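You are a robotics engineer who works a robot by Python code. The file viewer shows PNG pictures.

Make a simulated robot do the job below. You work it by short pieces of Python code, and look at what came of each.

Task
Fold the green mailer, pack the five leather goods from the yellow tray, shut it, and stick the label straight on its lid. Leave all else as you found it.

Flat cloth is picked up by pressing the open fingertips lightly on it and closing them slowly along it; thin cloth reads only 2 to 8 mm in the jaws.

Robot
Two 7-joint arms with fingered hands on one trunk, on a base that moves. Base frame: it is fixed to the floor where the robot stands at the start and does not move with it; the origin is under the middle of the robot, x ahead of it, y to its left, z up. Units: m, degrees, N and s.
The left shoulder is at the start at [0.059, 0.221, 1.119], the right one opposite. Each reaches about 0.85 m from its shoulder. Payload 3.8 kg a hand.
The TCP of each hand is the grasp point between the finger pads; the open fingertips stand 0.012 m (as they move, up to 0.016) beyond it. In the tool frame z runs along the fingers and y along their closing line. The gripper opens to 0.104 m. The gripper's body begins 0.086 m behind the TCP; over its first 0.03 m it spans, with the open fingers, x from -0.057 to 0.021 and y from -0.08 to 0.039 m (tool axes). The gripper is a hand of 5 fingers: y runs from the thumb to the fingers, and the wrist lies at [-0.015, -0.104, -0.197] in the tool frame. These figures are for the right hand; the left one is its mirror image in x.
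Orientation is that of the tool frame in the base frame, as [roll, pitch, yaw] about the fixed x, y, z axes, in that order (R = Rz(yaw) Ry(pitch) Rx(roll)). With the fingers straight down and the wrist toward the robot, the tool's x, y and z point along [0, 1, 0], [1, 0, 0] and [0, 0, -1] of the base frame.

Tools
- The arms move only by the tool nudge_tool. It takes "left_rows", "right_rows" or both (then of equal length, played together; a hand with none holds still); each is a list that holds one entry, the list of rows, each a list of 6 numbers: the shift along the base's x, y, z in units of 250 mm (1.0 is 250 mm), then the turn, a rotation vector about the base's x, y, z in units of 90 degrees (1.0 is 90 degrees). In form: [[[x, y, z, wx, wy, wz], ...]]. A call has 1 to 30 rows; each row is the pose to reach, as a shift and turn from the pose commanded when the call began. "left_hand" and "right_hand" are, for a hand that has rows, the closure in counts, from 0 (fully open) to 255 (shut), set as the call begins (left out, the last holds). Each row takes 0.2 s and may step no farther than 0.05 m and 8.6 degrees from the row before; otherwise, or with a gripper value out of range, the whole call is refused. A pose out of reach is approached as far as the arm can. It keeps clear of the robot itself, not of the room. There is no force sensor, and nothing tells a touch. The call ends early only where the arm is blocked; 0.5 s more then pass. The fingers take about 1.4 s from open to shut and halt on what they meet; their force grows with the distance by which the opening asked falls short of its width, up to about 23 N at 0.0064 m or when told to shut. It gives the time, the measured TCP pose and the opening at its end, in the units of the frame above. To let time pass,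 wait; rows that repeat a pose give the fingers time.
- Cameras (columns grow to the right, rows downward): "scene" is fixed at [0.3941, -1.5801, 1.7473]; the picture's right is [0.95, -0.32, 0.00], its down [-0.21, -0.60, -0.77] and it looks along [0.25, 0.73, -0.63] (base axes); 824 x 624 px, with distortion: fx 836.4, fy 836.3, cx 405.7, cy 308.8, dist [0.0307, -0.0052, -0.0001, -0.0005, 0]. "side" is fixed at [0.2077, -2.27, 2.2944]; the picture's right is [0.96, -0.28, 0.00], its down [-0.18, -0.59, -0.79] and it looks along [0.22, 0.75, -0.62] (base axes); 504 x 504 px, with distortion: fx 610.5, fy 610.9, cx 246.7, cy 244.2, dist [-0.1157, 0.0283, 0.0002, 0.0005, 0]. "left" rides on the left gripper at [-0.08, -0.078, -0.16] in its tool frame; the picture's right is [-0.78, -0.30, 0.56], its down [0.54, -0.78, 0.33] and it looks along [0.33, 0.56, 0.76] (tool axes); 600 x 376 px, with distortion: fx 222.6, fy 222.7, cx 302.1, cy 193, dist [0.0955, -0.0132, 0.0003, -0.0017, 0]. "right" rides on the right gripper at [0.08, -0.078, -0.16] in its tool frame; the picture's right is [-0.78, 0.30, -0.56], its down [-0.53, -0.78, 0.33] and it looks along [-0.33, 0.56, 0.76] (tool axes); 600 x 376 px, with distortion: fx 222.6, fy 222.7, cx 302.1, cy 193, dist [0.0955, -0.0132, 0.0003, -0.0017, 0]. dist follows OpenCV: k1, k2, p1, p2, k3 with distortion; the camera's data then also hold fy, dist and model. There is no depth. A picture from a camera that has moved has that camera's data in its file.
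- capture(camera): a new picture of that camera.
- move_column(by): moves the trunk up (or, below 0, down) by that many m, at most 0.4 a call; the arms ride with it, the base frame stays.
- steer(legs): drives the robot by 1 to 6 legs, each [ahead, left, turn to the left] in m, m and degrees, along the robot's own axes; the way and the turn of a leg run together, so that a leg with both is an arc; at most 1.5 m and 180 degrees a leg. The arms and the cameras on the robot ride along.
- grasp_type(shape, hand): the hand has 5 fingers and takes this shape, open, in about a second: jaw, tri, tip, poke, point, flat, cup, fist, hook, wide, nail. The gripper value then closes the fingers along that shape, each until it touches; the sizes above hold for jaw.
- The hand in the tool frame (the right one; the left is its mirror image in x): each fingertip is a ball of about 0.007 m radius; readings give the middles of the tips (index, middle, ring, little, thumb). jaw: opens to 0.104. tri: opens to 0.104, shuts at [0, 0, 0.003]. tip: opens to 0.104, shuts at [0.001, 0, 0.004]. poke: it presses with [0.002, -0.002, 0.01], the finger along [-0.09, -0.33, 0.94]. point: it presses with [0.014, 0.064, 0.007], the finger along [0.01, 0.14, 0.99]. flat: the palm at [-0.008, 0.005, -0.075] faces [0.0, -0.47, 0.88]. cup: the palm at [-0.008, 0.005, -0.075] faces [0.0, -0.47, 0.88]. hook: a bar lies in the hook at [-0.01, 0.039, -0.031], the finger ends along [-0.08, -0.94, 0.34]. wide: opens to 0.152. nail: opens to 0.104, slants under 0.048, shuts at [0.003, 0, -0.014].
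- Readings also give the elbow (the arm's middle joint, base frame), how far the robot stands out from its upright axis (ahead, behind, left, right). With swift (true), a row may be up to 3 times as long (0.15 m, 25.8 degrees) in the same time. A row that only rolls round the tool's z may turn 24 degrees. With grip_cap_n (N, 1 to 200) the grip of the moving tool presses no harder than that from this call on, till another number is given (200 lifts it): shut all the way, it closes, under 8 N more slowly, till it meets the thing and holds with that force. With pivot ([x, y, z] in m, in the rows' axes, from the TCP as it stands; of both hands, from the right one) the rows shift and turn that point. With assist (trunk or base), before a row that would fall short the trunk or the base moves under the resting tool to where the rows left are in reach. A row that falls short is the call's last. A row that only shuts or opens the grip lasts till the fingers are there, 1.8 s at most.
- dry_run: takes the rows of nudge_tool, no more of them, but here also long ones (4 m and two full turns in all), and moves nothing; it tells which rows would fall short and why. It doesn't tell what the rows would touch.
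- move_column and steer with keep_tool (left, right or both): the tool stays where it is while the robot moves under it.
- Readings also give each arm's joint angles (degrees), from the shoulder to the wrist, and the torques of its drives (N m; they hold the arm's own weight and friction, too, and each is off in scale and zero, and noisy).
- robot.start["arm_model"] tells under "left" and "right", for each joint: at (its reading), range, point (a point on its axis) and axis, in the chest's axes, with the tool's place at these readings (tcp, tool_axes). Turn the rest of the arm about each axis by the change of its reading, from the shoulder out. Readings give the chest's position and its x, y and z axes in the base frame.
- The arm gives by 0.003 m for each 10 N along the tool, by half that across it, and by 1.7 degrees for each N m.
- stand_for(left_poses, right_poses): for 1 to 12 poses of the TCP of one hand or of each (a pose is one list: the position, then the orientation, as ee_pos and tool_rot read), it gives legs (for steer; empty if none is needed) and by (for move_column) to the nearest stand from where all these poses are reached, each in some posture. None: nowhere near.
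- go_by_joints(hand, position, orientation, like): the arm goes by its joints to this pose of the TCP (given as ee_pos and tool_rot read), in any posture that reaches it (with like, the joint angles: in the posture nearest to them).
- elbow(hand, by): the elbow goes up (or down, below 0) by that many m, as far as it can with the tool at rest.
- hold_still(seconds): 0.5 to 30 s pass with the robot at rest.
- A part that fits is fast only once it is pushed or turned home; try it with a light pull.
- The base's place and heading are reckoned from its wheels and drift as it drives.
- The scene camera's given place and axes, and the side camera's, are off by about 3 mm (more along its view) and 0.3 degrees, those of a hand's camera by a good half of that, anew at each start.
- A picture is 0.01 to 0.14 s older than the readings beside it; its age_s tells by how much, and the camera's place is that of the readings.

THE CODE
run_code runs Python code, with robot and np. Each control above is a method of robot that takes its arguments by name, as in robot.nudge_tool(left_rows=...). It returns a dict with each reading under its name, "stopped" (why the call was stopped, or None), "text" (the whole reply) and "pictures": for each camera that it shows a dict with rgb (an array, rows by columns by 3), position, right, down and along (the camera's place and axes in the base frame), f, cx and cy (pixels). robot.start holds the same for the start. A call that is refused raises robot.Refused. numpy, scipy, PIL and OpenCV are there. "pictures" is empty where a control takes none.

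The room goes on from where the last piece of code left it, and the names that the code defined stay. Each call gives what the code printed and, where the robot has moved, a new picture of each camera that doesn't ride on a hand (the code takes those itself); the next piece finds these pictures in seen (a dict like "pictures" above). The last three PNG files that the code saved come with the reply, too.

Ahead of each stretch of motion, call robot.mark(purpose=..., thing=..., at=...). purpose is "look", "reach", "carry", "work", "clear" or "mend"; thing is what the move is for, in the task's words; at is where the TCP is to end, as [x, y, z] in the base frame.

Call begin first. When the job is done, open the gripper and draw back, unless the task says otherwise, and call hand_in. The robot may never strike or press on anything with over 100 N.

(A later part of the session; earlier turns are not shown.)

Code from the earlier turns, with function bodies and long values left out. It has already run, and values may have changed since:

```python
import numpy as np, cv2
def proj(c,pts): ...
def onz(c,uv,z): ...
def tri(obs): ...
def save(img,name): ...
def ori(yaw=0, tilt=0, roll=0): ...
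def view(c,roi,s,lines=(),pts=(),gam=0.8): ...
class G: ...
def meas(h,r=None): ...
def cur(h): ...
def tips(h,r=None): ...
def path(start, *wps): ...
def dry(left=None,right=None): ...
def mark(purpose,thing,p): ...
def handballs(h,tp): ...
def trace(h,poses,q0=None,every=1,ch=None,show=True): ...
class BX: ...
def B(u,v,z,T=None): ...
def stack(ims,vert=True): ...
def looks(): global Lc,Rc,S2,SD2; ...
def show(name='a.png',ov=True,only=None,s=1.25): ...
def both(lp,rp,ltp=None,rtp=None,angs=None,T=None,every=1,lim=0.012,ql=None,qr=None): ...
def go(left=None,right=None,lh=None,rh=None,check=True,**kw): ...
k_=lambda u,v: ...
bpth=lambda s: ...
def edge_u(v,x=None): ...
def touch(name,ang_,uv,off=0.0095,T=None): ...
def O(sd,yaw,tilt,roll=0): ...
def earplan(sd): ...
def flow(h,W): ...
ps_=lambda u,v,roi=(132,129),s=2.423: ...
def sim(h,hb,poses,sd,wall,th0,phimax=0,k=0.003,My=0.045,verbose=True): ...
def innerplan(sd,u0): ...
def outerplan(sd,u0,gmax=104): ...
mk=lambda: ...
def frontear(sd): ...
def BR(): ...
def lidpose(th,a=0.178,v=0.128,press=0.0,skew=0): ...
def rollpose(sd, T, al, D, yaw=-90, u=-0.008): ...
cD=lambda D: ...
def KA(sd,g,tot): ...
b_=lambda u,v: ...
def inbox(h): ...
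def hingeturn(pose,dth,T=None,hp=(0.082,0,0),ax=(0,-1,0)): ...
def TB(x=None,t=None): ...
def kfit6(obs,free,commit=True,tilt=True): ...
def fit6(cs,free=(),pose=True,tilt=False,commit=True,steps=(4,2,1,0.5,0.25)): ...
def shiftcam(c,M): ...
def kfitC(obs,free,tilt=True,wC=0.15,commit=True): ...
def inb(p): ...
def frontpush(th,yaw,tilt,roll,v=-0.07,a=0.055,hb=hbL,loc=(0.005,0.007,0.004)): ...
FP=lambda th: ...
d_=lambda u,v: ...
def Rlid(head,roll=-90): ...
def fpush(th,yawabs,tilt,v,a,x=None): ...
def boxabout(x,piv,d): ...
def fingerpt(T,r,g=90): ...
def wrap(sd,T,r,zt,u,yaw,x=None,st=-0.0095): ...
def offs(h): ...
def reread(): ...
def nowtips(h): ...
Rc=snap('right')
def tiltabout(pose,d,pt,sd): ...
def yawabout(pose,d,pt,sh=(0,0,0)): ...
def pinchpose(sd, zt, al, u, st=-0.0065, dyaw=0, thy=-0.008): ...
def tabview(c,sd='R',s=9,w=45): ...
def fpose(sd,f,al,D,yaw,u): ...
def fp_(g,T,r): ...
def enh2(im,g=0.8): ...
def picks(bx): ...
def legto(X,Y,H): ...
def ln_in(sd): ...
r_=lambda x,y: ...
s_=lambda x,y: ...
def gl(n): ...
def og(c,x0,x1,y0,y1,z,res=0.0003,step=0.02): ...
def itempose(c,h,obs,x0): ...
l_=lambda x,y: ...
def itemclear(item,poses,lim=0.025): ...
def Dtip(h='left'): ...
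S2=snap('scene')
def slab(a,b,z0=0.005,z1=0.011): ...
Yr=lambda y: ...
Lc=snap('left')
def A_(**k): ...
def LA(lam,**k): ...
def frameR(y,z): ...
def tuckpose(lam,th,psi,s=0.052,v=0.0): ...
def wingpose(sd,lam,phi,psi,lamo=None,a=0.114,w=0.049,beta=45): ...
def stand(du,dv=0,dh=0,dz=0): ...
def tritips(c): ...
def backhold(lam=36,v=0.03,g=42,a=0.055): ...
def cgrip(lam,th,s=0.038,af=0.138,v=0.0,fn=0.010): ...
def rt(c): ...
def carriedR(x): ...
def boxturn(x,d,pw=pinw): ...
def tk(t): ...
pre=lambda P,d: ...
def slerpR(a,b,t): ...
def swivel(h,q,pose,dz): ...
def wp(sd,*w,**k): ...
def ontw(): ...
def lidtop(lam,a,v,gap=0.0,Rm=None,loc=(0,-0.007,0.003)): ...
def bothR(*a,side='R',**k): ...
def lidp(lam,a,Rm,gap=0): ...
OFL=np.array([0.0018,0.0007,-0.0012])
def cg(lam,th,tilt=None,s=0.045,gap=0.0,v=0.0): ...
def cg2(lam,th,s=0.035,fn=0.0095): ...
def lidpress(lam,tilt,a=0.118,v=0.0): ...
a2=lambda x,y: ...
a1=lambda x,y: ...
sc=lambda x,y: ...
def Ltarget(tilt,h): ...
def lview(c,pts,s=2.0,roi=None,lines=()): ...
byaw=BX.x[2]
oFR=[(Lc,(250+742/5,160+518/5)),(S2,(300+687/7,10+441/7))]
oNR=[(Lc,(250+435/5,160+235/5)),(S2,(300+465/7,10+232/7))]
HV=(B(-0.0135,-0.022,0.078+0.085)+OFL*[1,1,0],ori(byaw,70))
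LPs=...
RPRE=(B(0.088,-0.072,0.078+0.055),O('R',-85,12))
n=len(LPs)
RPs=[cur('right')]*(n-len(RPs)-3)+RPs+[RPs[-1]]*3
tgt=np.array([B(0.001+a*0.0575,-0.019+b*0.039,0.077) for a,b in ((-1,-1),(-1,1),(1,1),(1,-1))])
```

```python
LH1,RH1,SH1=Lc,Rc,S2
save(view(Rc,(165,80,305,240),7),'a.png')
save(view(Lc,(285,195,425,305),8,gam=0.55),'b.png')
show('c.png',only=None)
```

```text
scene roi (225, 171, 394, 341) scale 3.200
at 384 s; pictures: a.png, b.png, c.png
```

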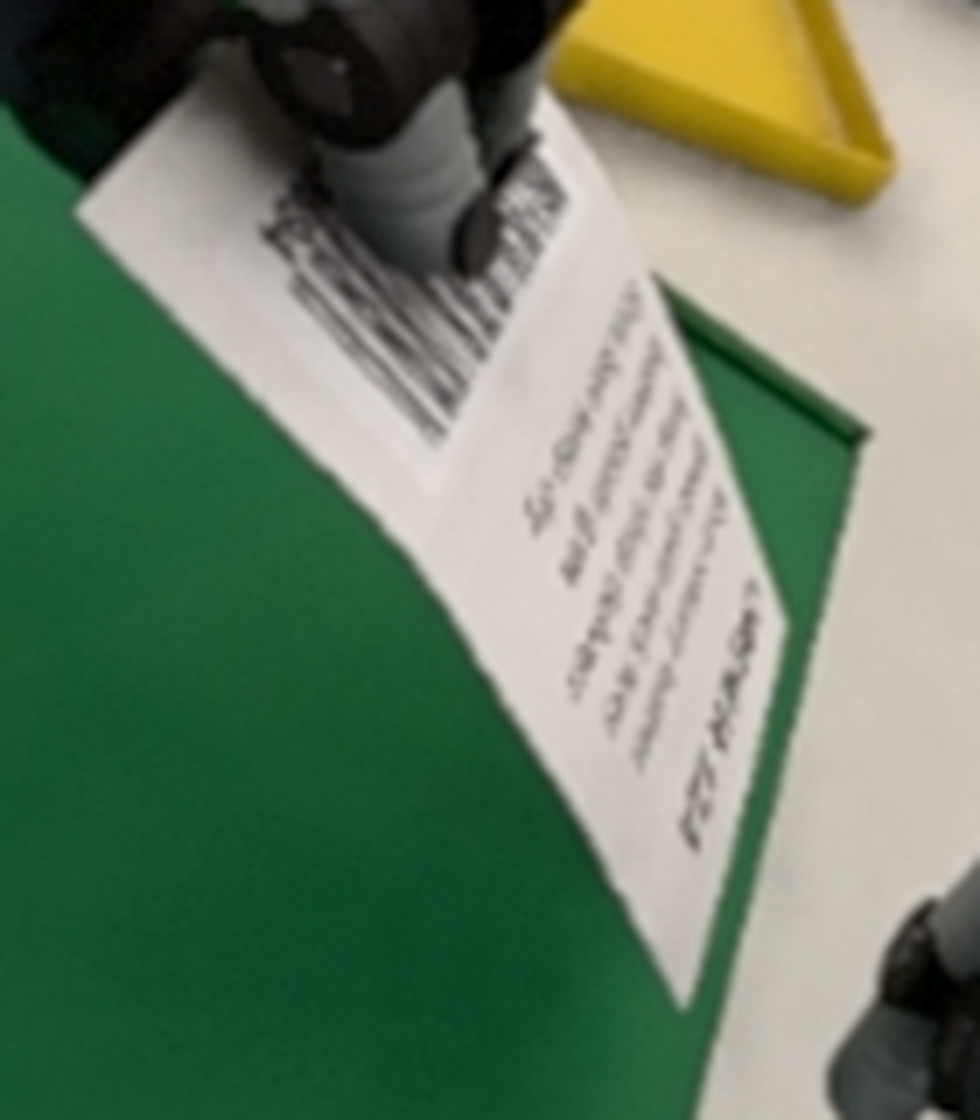

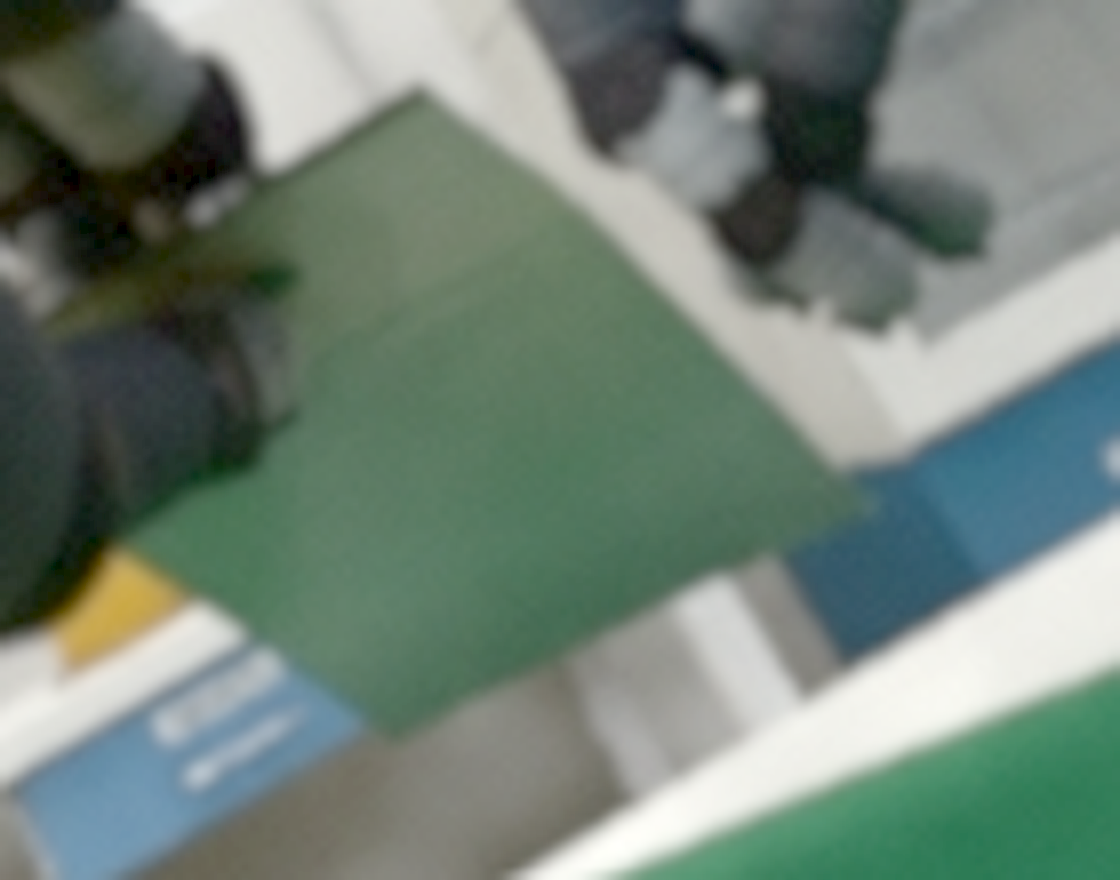

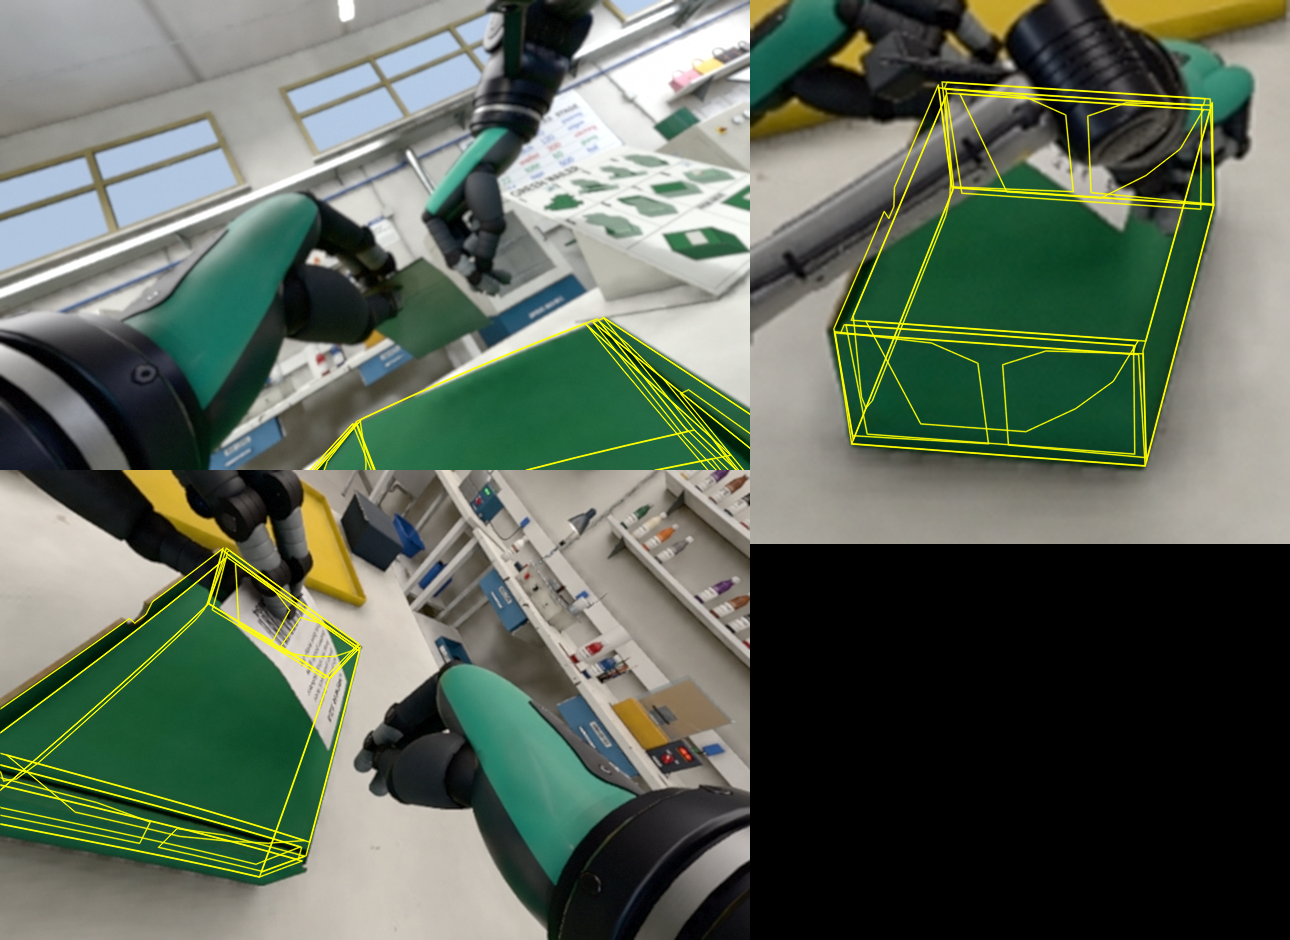

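```python
def px(u,v,x0,y0,s): return (x0+(u+0.5)/s-0.5,y0+(v+0.5)/s-0.5)
oR={'NR':px(75,210,165,80,7),'FR':px(685,1013,165,80,7),'FL':px(790,622,165,80,7)}
oL={'NR':px(422,85,285,195,8),'FR':px(882,508,285,195,8),'FL':px(397,745,285,195,8)}
oS={'FR':px(668,560,230,150,6)}
LC={}
for k_ in oR:
    o=[(Rc,oR[k_]),(Lc,oL[k_])]
    t_=tri(o); LC[k_]=inb(t_[0]); print(k_,LC[k_].round(4),np.round(t_[1],1))
print('with scene',inb(tri([(Rc,oR['FR']),(Lc,oL['FR']),(S2,oS['FR'])])[0]))
print(np.linalg.norm(LC['FR']-LC['FL']),np.linalg.norm(LC['FR']-LC['NR']))
save(view(Rc,(195,270,275,350),10),'a.png')
save(view(Lc,(440,230,520,290),10),'b.png')
save(view(Lc,(250,315,330,375),10),'c.png')
```

```text
NR [-0.0289 -0.0588  0.1698] [[-0.4  2.2]
 [-1.6 -0.5]]
FR [ 0.0673 -0.0589  0.1055] [[ 0.1 -0.2]
 [ 0.2  0. ]]
FL [0.0669 0.0188 0.1057] [[-0.3  0.8]
 [-0.9 -0.3]]
with scene [ 0.0647 -0.0597  0.1072]
0.07776345976470549 0.11573520978842085
at 384 s; pictures: a.png, b.png, c.png
```

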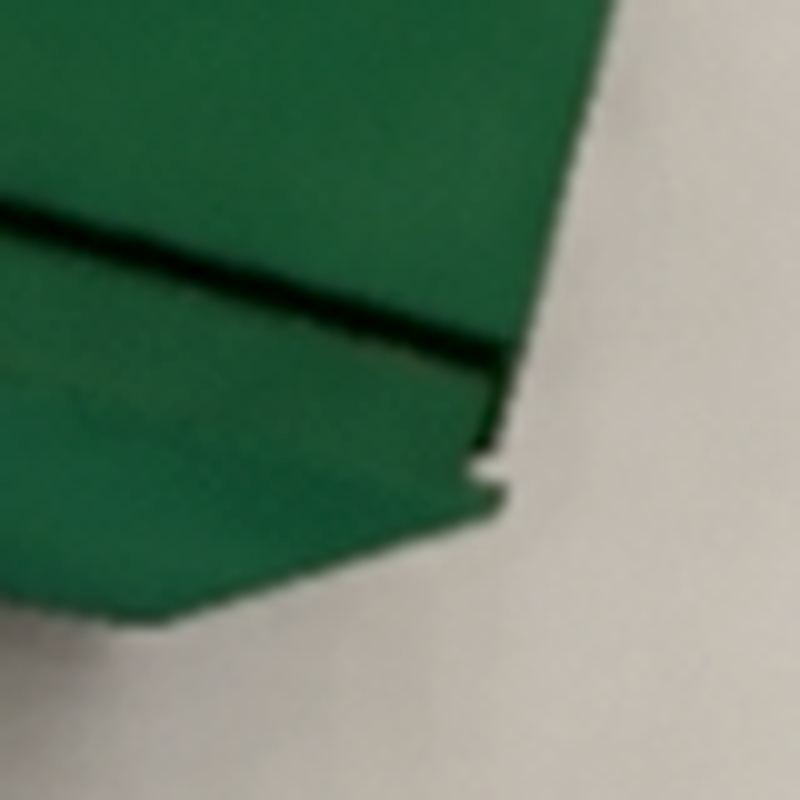

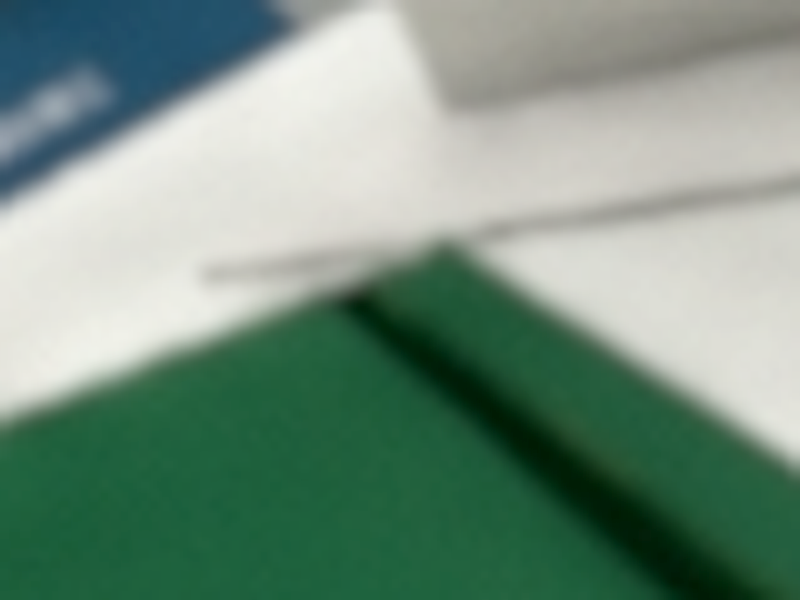

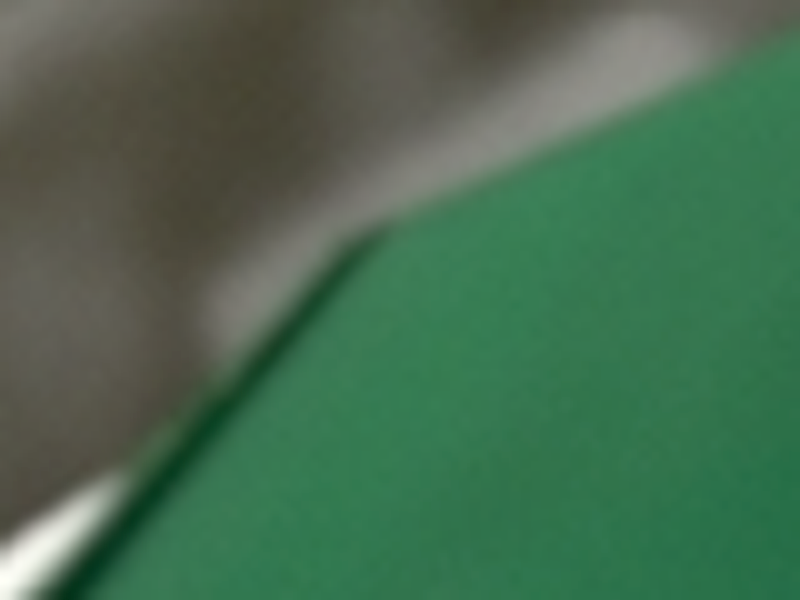

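```python
hR_=tri([(Rc,px(512,355,195,270,10)),(Lc,px(335,295,440,230,10))]); print(inb(hR_[0]),hR_[1])
hL_=tri([(Rc,px(858,447,165,80,7)),(Lc,px(395,222,250,315,10))]); print(inb(hL_[0]),hL_[1])
zt_=inb(hR_[0])[2]
# lid edges in the right camera on the lid plane
for uv in [(0,240.5),(100,265.5),(200,292),(245.7,305),(255,262),(270,205),(287.1,143.4)]:
    print(uv,inb(onz(Rc,uv,0.802+0.0745)).round(4))
I_=og(Rc,0.50,0.80,-0.52,-0.18,0.802+0.075,res=0.0003); save(I_,'a.png')
```

```text
[ 0.0858 -0.1183  0.0739] [array([ 0.6, -1.1]), array([ 1.2, -0.1])]
[0.0843 0.1168 0.0754] [array([-0.2,  0.7]), array([-0.7, -0.4])]
(0, 240.5) [[-0.0659 -0.1202  0.0745]]
(100, 265.5) [[-0.021  -0.1199  0.0745]]
(200, 292) [[ 0.0447 -0.1197  0.0745]]
(245.7, 305) [[ 0.0853 -0.1193  0.0745]]
(255, 262) [[ 0.0831 -0.0813  0.0745]]
(270, 205) [[ 0.0829 -0.0086  0.0745]]
(287.1, 143.4) [[0.0847 0.12   0.0745]]
at 384 s; pictures: a.png
```

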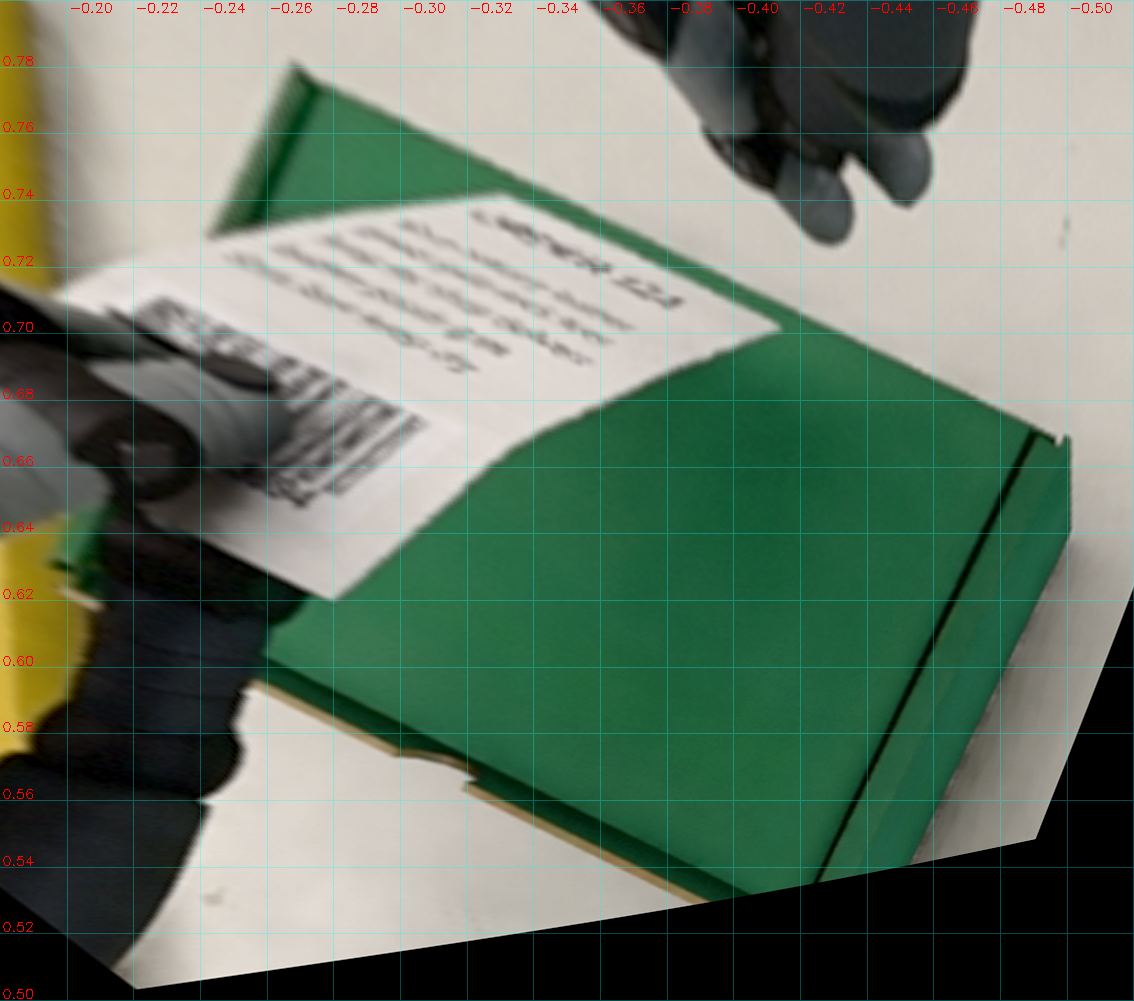

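```python
tR_=np.array([inb(p) for p in tips('right')]); print(tR_.round(4), G.r['right_fingertips'])
for tl_ in (62,66,70):
    hb,nm=handballs('left',np.array(G.r['left_fingertips'])); w=hb[:,:3]@ori(0,tl_).T
    th_=np.array([n.startswith('th') for n in nm]); i=np.argmin(np.where(th_,w[:,2]-hb[:,3],9)); print(tl_,'thumb lowest',(w[i,2]-hb[i,3]).round(4),w[i].round(3),nm[i],'wrist',(w[:,2]-hb[:,3]).min().round(3))
# measured thumb outline in the left hand's picture from the right camera
print(inbox('left')[0], cur('left')[0]-meas('left')[0])
```

```text
[[ 0.0839 -0.0723  0.1349]
 [ 0.0976 -0.0853  0.1373]
 [ 0.1118 -0.0922  0.1984]
 [ 0.1235 -0.0972  0.2035]
 [ 0.0922 -0.0617  0.1436]] [[0.005, -0.0002, 0.0008], [-0.0098, -0.0113, -0.0039], [-0.0249, -0.0039, -0.0647], [-0.0371, -0.0067, -0.0705], [-0.0024, 0.0126, -0.0052]]
62 thumb lowest -0.0151 [-0.019 -0.002 -0.006] th2 wrist -0.049
66 thumb lowest -0.0164 [-0.019 -0.002 -0.007] th2 wrist -0.065
70 thumb lowest -0.0187 [-0.053 -0.004 -0.006] th1 wrist -0.08
[-0.012  -0.0214  0.1659] [ 0.0002  0.0008 -0.0029]
at 384 s; pictures: none, as the robot has not moved
```

```python
offL=meas('left')[0]-cur('left')[0]; RLp=cur('left')[1]
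def Lp_(u,z): return B(u,-0.0214,z)-offL
LPs=path(cur('left'),(Lp_(-0.019,0.145),RLp,0.009),(Lp_(-0.019,0.1345),RLp,0.005),(Lp_(-0.028,0.120),RLp,0.007),(Lp_(-0.035,0.104),RLp,0.007))
RRp=cur('right')[1]; dI=tips('right')[0]-cur('right')[0]      # index tip from commanded TCP
def Rp_(u,v,z): return B(u,v,z)-dI
RPs=path(cur('right'),(Rp_(0.078,-0.04,0.125),RRp,0.012),(Rp_(0.049,-0.018,0.100),RRp,0.012))
n=len(LPs); RPs=[cur('right')]*(n-len(RPs))+RPs; print(n)
mark('carry','the label',LPs[-1][0])
both(LPs,RPs,every=3)
r=go(LPs,RPs)
looks(); print(inbox('left')[0], np.array([inb(p) for p in tips('right')])[:2].round(4))
tgt=np.array([B(0.002+a*0.058,-0.020+b*0.039,0.0745) for a,b in ((-1,-1),(-1,1),(1,1),(1,-1))])
save(stack([view(Rc,(100,40,400,280),4,pts=tgt),view(Lc,(250,160,550,330),4,pts=tgt)]),'a.png')
save(view(S2,(230,150,400,330),6,pts=tgt),'b.png')
```

```text
10
0   L[] R[]
3   L[] R[]
6   L[] R[]
9   L[lid:th2 4 front:th1 6 tuck:th2 7] R[lid:idx3 11]
end q [ 18  18 -68  97 -97 -50 111] [ 37  36 -28  92  77 -67 -42]
  left t 386.4 p [ 0.6062 -0.3461  0.9054] off mm [-0.3  2.1  2.3] deg 0.4 gap 0.0008 q [  10   14  -60   98 -106  -43  113]
  right t 386.4 p [ 0.6865 -0.3853  0.9022] off mm [-0.6 -1.   2.1] deg 0.4 gap 0.0001 q [ 33  29 -19  93  70 -74 -44]
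[-0.0364 -0.0188  0.1034] [[ 0.048  -0.0185  0.0993]
 [ 0.0617 -0.0316  0.1017]]
at 386 s; pictures: scene, side, a.png, b.png
```

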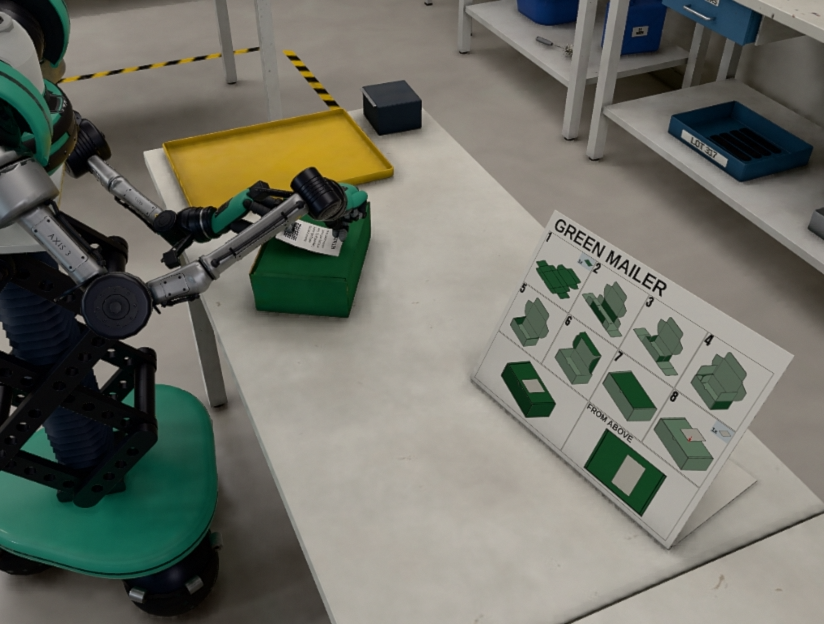

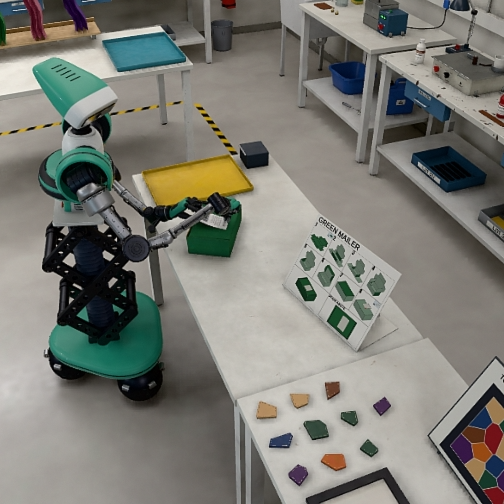

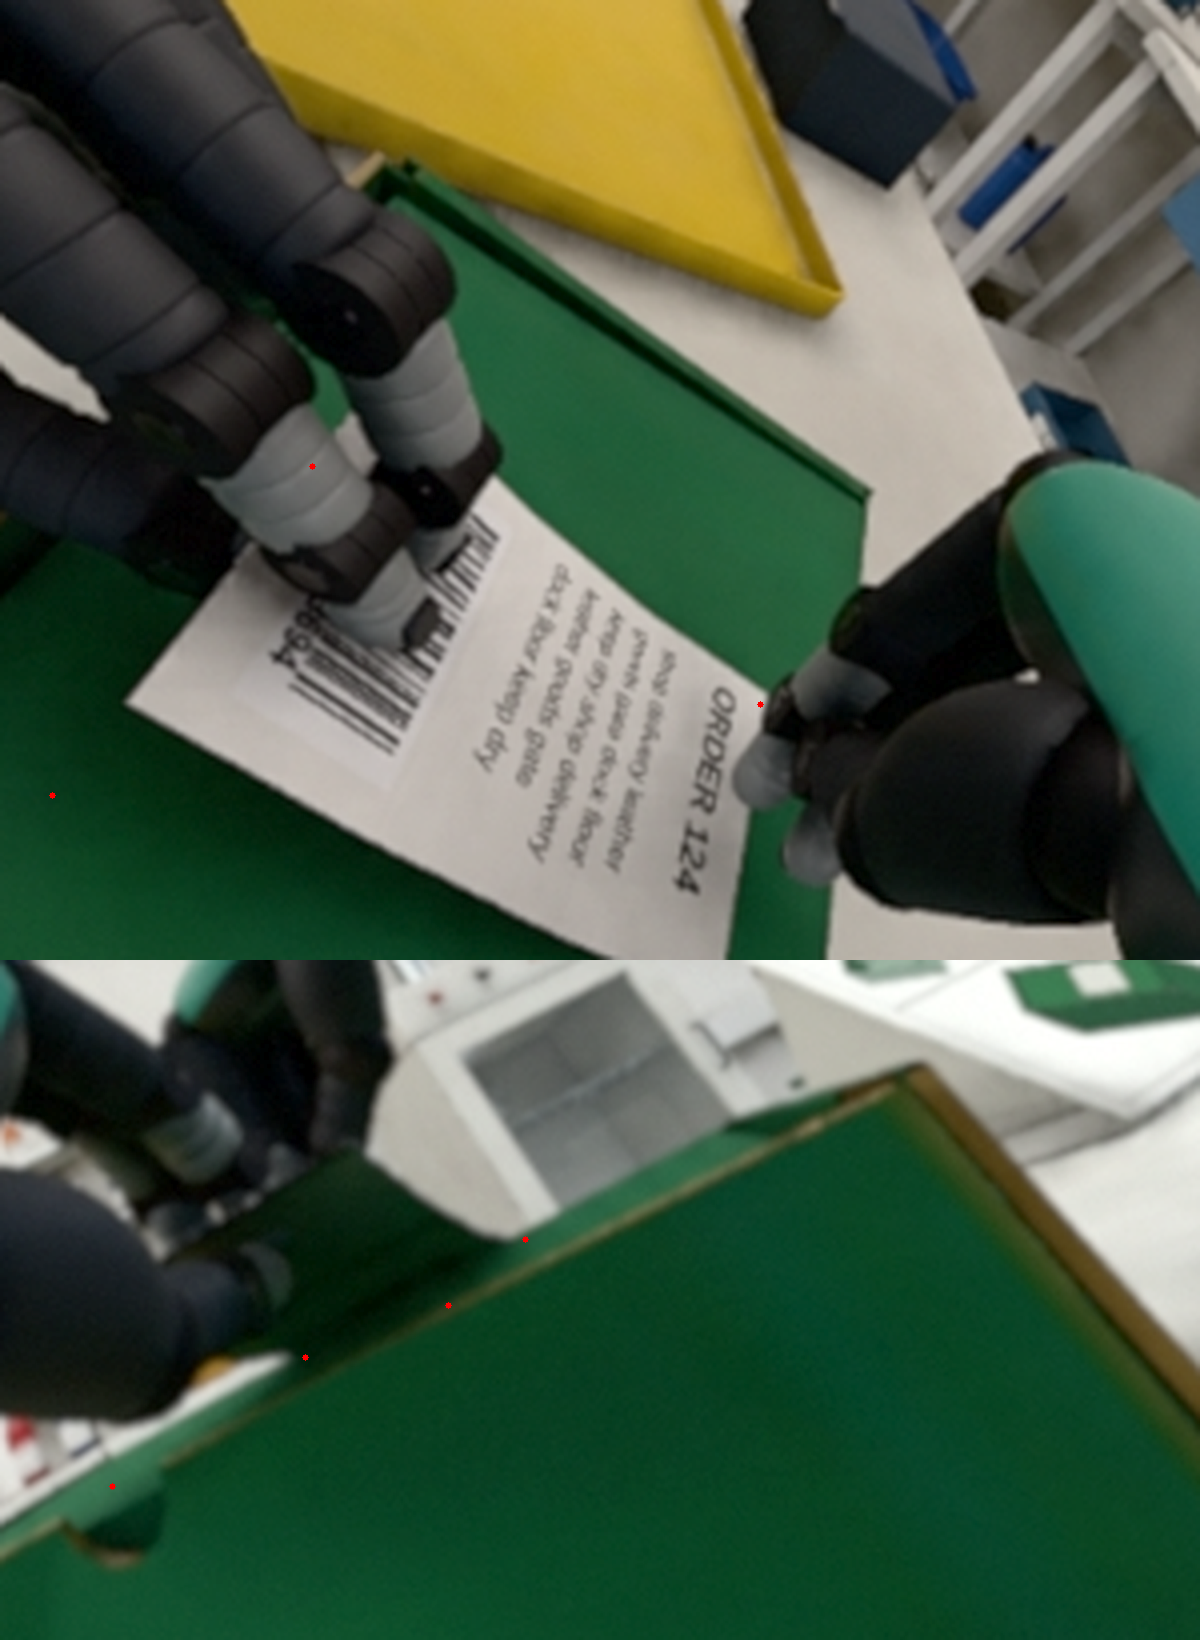

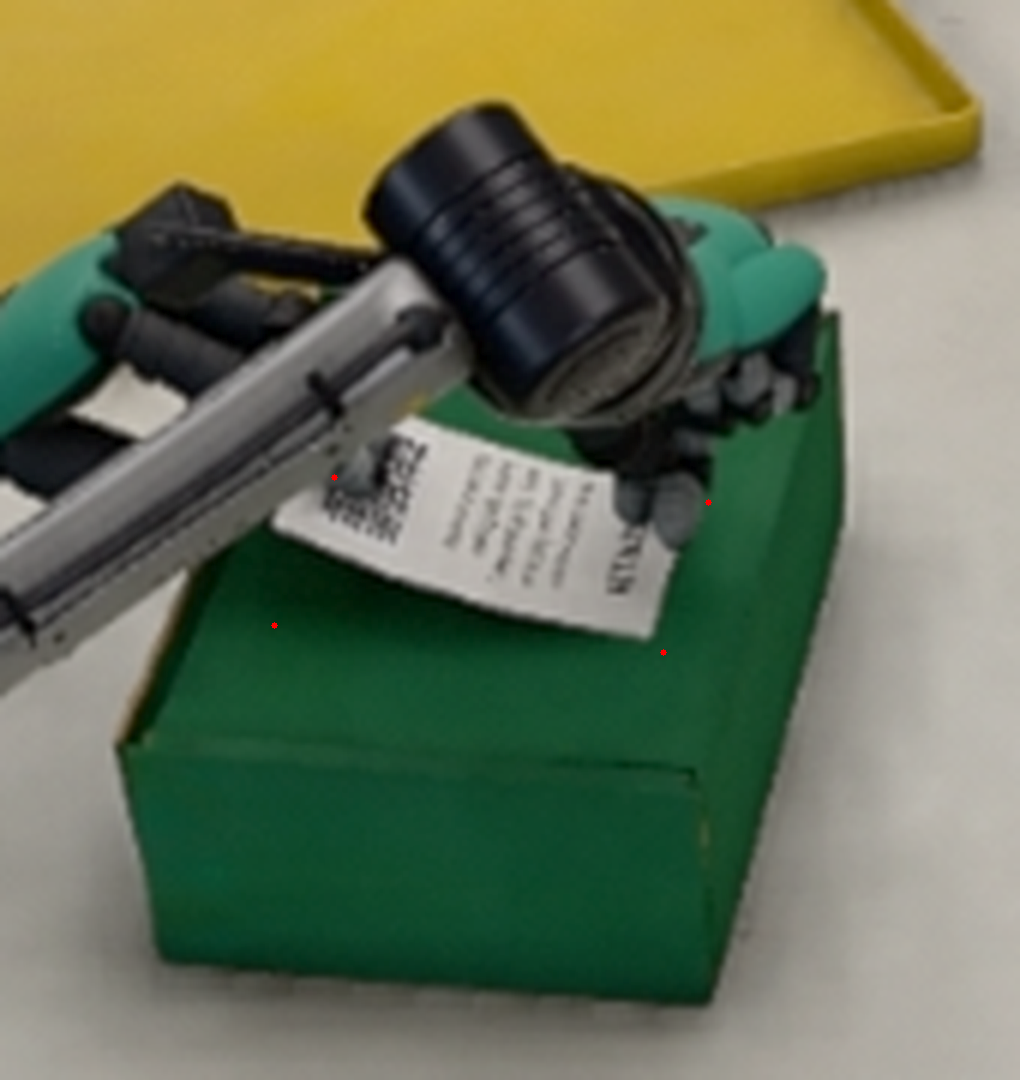

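```python
def boxortho(c,z=0.0745,res=0.0003,u0=-0.10,u1=0.10,v0=-0.145,v1=0.145):
    us=np.arange(u1,u0,-res); vs=np.arange(v1,v0,-res); UU,VV=np.meshgrid(us,vs,indexing='ij')
    T_=TB(); Pw=np.c_[UU.ravel(),VV.ravel(),np.full(UU.size,z)]@T_[:3,:3].T+T_[:3,3]
    uv=proj(c,Pw).reshape(*UU.shape,2).astype(np.float32)
    return cv2.remap(c['rgb'],uv[...,0],uv[...,1],cv2.INTER_CUBIC),us,vs
def boxgrid(im,us,vs):
    im=im.copy()
    for u_ in np.arange(-0.08,0.081,0.02):
        y=int(np.argmin(abs(us-u_))); cv2.line(im,(0,y),(12,y),(0,255,255),1); cv2.putText(im,'%.2f'%u_,(14,y+4),0,0.4,(255,0,0),1)
    for v_ in np.arange(-0.12,0.121,0.02):
        x=int(np.argmin(abs(vs-v_))); cv2.line(im,(x,0),(x,12),(0,255,255),1); cv2.putText(im,'%.2f'%v_,(x-16,24),0,0.4,(255,0,0),1)
    return im
im,us,vs=boxortho(Rc); im2,_,_=boxortho(S2,0.0765)
save(np.vstack([boxgrid(im,us,vs),boxgrid(im2,us,vs)]),'a.png')
def edge_u_(im,us,vs,vlist,ua,ub,sign):
    g=cv2.GaussianBlur(im[...,0].astype(np.float32),(0,0),2); out=[]
    for v_ in vlist:
        x=int(np.argmin(abs(vs-v_))); m_=(us>ua)&(us<ub); d=np.gradient(g[:,x])*sign; d[~m_]=-1e9; y=np.argmax(d); out.append((v_,us[y],d[y]))
    return np.array(out)
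e1=edge_u_(im,us,vs,np.arange(-0.05,-0.012,0.004),0.05,0.07,1); e2=edge_u_(im,us,vs,np.r_[np.arange(-0.08,-0.03,0.01),np.arange(0.06,0.11,0.01)],0.075,0.095,-1)
print(e1.round(4)); print(e2.round(4))
```

```text
[[-0.05    0.0622 17.1405]
 [-0.046   0.0622 15.8847]
 [-0.042   0.0622 14.9483]
 [-0.038   0.0622 13.5938]
 [-0.034   0.0619 13.1929]
 [-0.03    0.0619 13.5636]
 [-0.026   0.0622 14.1049]
 [-0.022   0.0622 13.1021]
 [-0.018   0.0619 13.7933]
 [-0.014   0.0619 13.0528]]
[[-0.08    0.0895 19.2441]
 [-0.07    0.0898 17.167 ]
 [-0.06    0.0895 16.8624]
 [-0.05    0.0895 17.6767]
 [-0.04    0.0895 18.4068]
 [ 0.06    0.0823  0.5694]
 [ 0.07    0.0856  1.1736]
 [ 0.08    0.0913  1.0977]
 [ 0.09    0.0892 12.6575]
 [ 0.1     0.0892 13.4573]]
at 386 s; pictures: a.png
```

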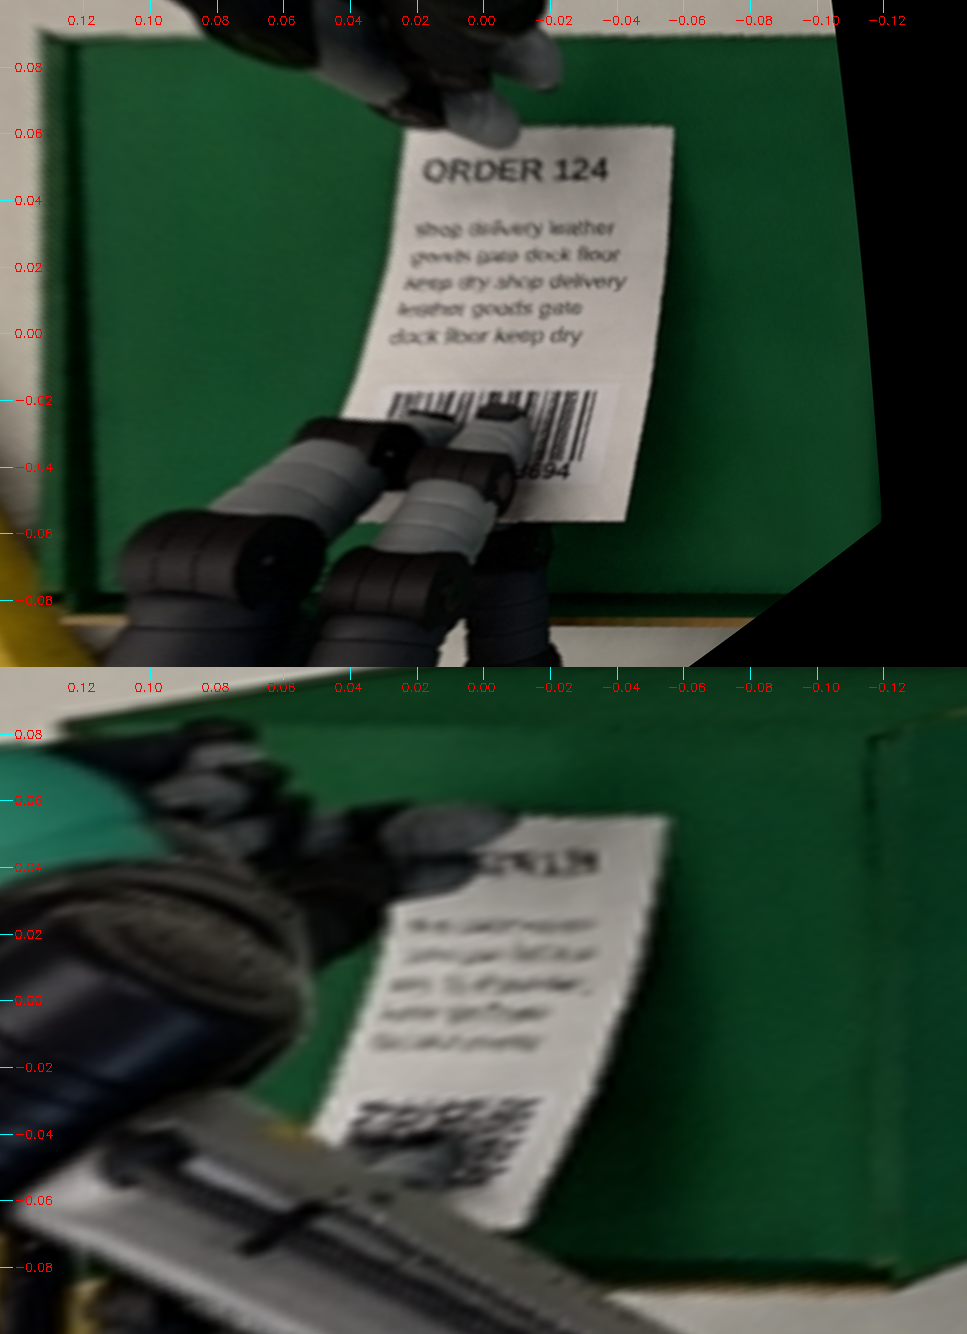

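```python
tq_=np.array(G.r['right_joint torques'] if 'right_joint torques' in G.r else 0); print([k for k in G.r if k.startswith('right')])
p0_=cur('right')[0]
RPs=path(cur('right'),(p0_+[0,0,-0.012],RRp,0.006),(p0_+[0,0,-0.019],RRp,0.0035))
mark('work','press the label onto the lid',RPs[-1][0])
r=go(right=RPs+[RPs[-1]])
looks(); print(np.array([inb(p) for p in tips('right')])[[0,1,4]].round(4),G.r['right_fingertips'])
im,us,vs=boxortho(Rc,0.077)
save(stack([boxgrid(im,us,vs),view(Lc,(250,160,490,290),4)]),'a.png')
save(view(S2,(230,150,400,330),6),'b.png')
```

```text
['right_ee_pos', 'right_tool_rot', 'right_finger_gap', 'right_shape', 'right_fingertips', 'right_joint angles', 'right_joint torques', 'right_elbow', "right joints allow a turn about the tool's z of"]
  right t 387.9 p [ 0.6857 -0.3866  0.8897] off mm [-1.4 -2.3  8.6] deg 0.4 gap 0.0001 q [ 32  29 -19  92  70 -72 -46]
[[ 0.0457 -0.0197  0.0864]
 [ 0.0624 -0.0321  0.0892]
 [ 0.0542 -0.008   0.0956]] [[0.0072, -0.0002, 0.0012], [-0.0106, -0.0102, -0.0037], [-0.0249, -0.0039, -0.0647], [-0.0371, -0.0067, -0.0705], [-0.0002, 0.0139, -0.0051]]
at 388 s; pictures: scene, side, a.png, b.png
```

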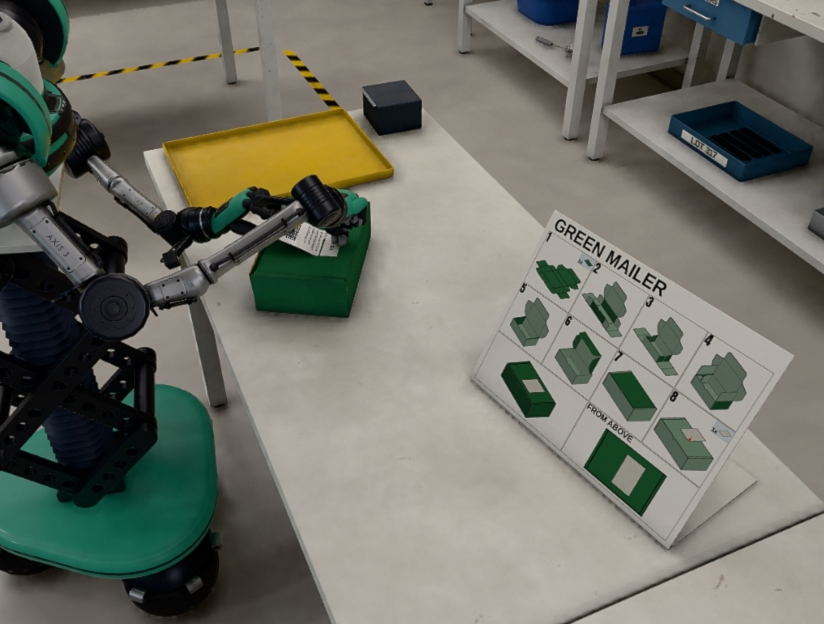

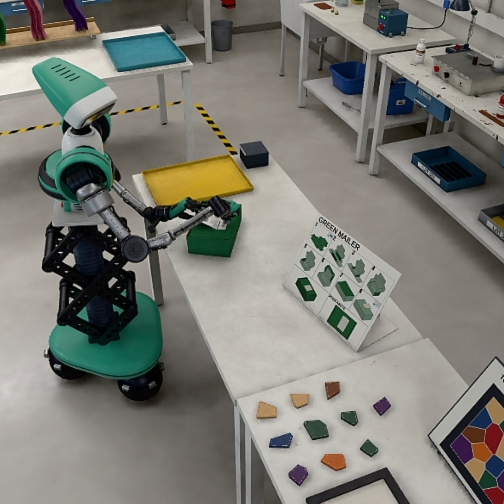

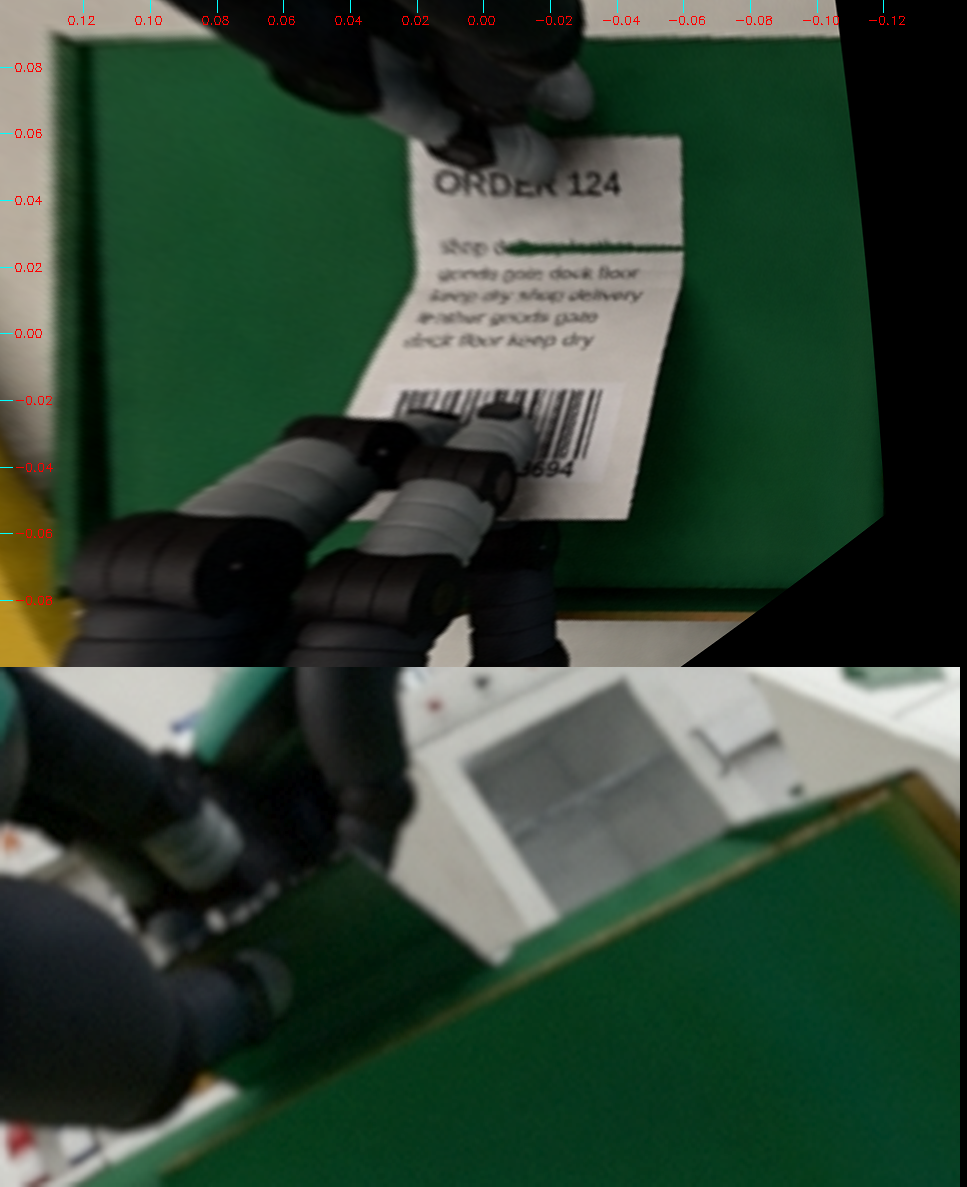

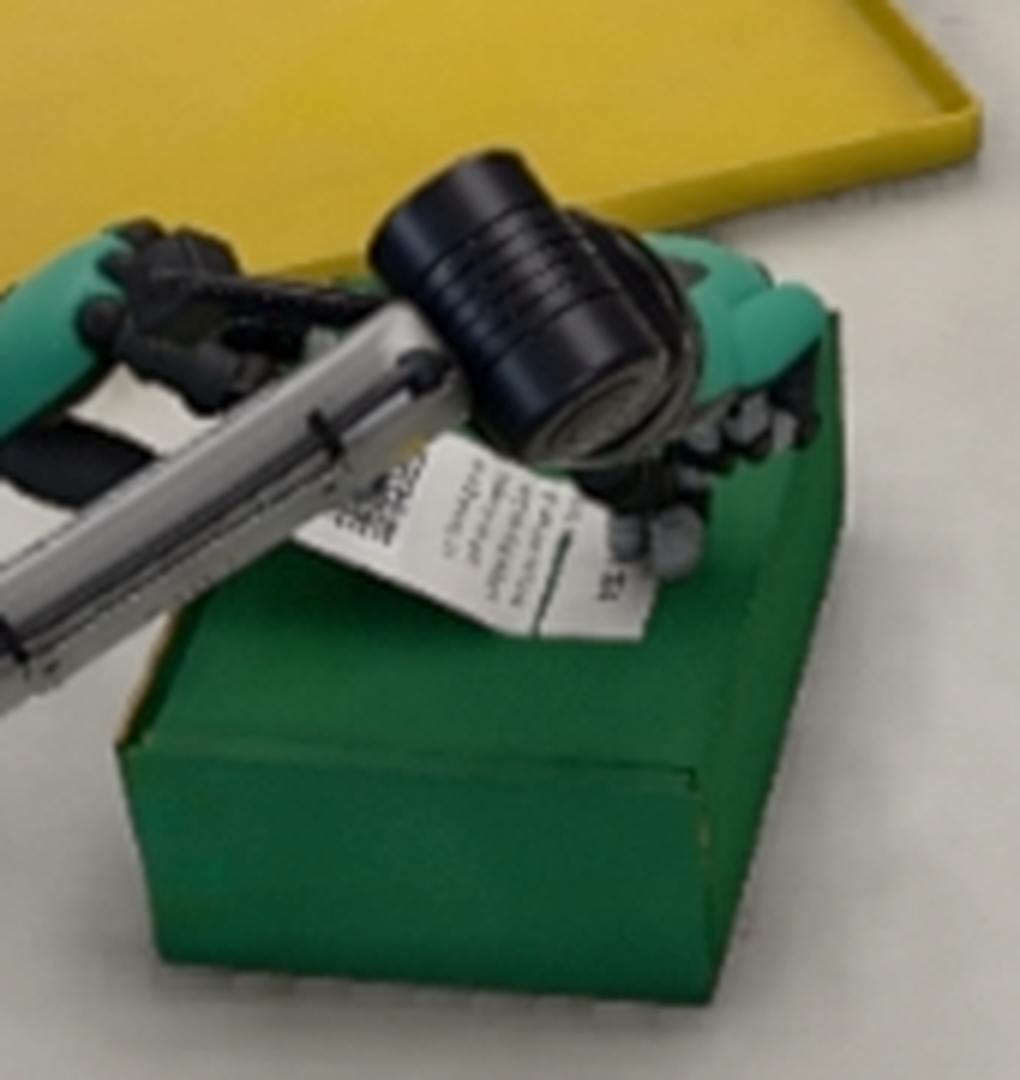

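```python
pL0=cur('left')[0]; Uw=BR()[:,0]
LPs=[(pL0+[0,0,0.002],RLp),(pL0+[0,0,0.004],RLp),(pL0+[0,0,0.005],RLp)]
LPs+=path(LPs[-1],(pL0-0.025*Uw+[0,0,0.010],RLp,0.008),(pL0-0.05*Uw+[0,0,0.022],RLp,0.012))
mark('clear','the label',LPs[-1][0])
r=go(left=LPs,lh=228)
looks(); print(inbox('left')[0],G.r['left_fingertips'])
im,us,vs=boxortho(Rc,0.077)
save(stack([boxgrid(im,us,vs),view(Lc,(250,160,490,290),4)]),'a.png')
save(view(S2,(230,150,400,330),6),'b.png')
```

```text
left t 390.2 p [ 0.56   -0.3248  0.9278] off mm [-1.5  1.6  2.7] deg 0.4 gap 0.0091 q [   4   20  -60  109 -105  -44  107]
[-0.0872 -0.0198  0.1258] [[-0.0084, 0.0112, 0.0024], [0.0086, 0.0106, 0.0019], [0.0244, -0.0043, -0.0661], [0.0366, -0.0062, -0.0702], [-0.0015, -0.0086, 0.0018]]
at 390 s; pictures: scene, side, a.png, b.png
```

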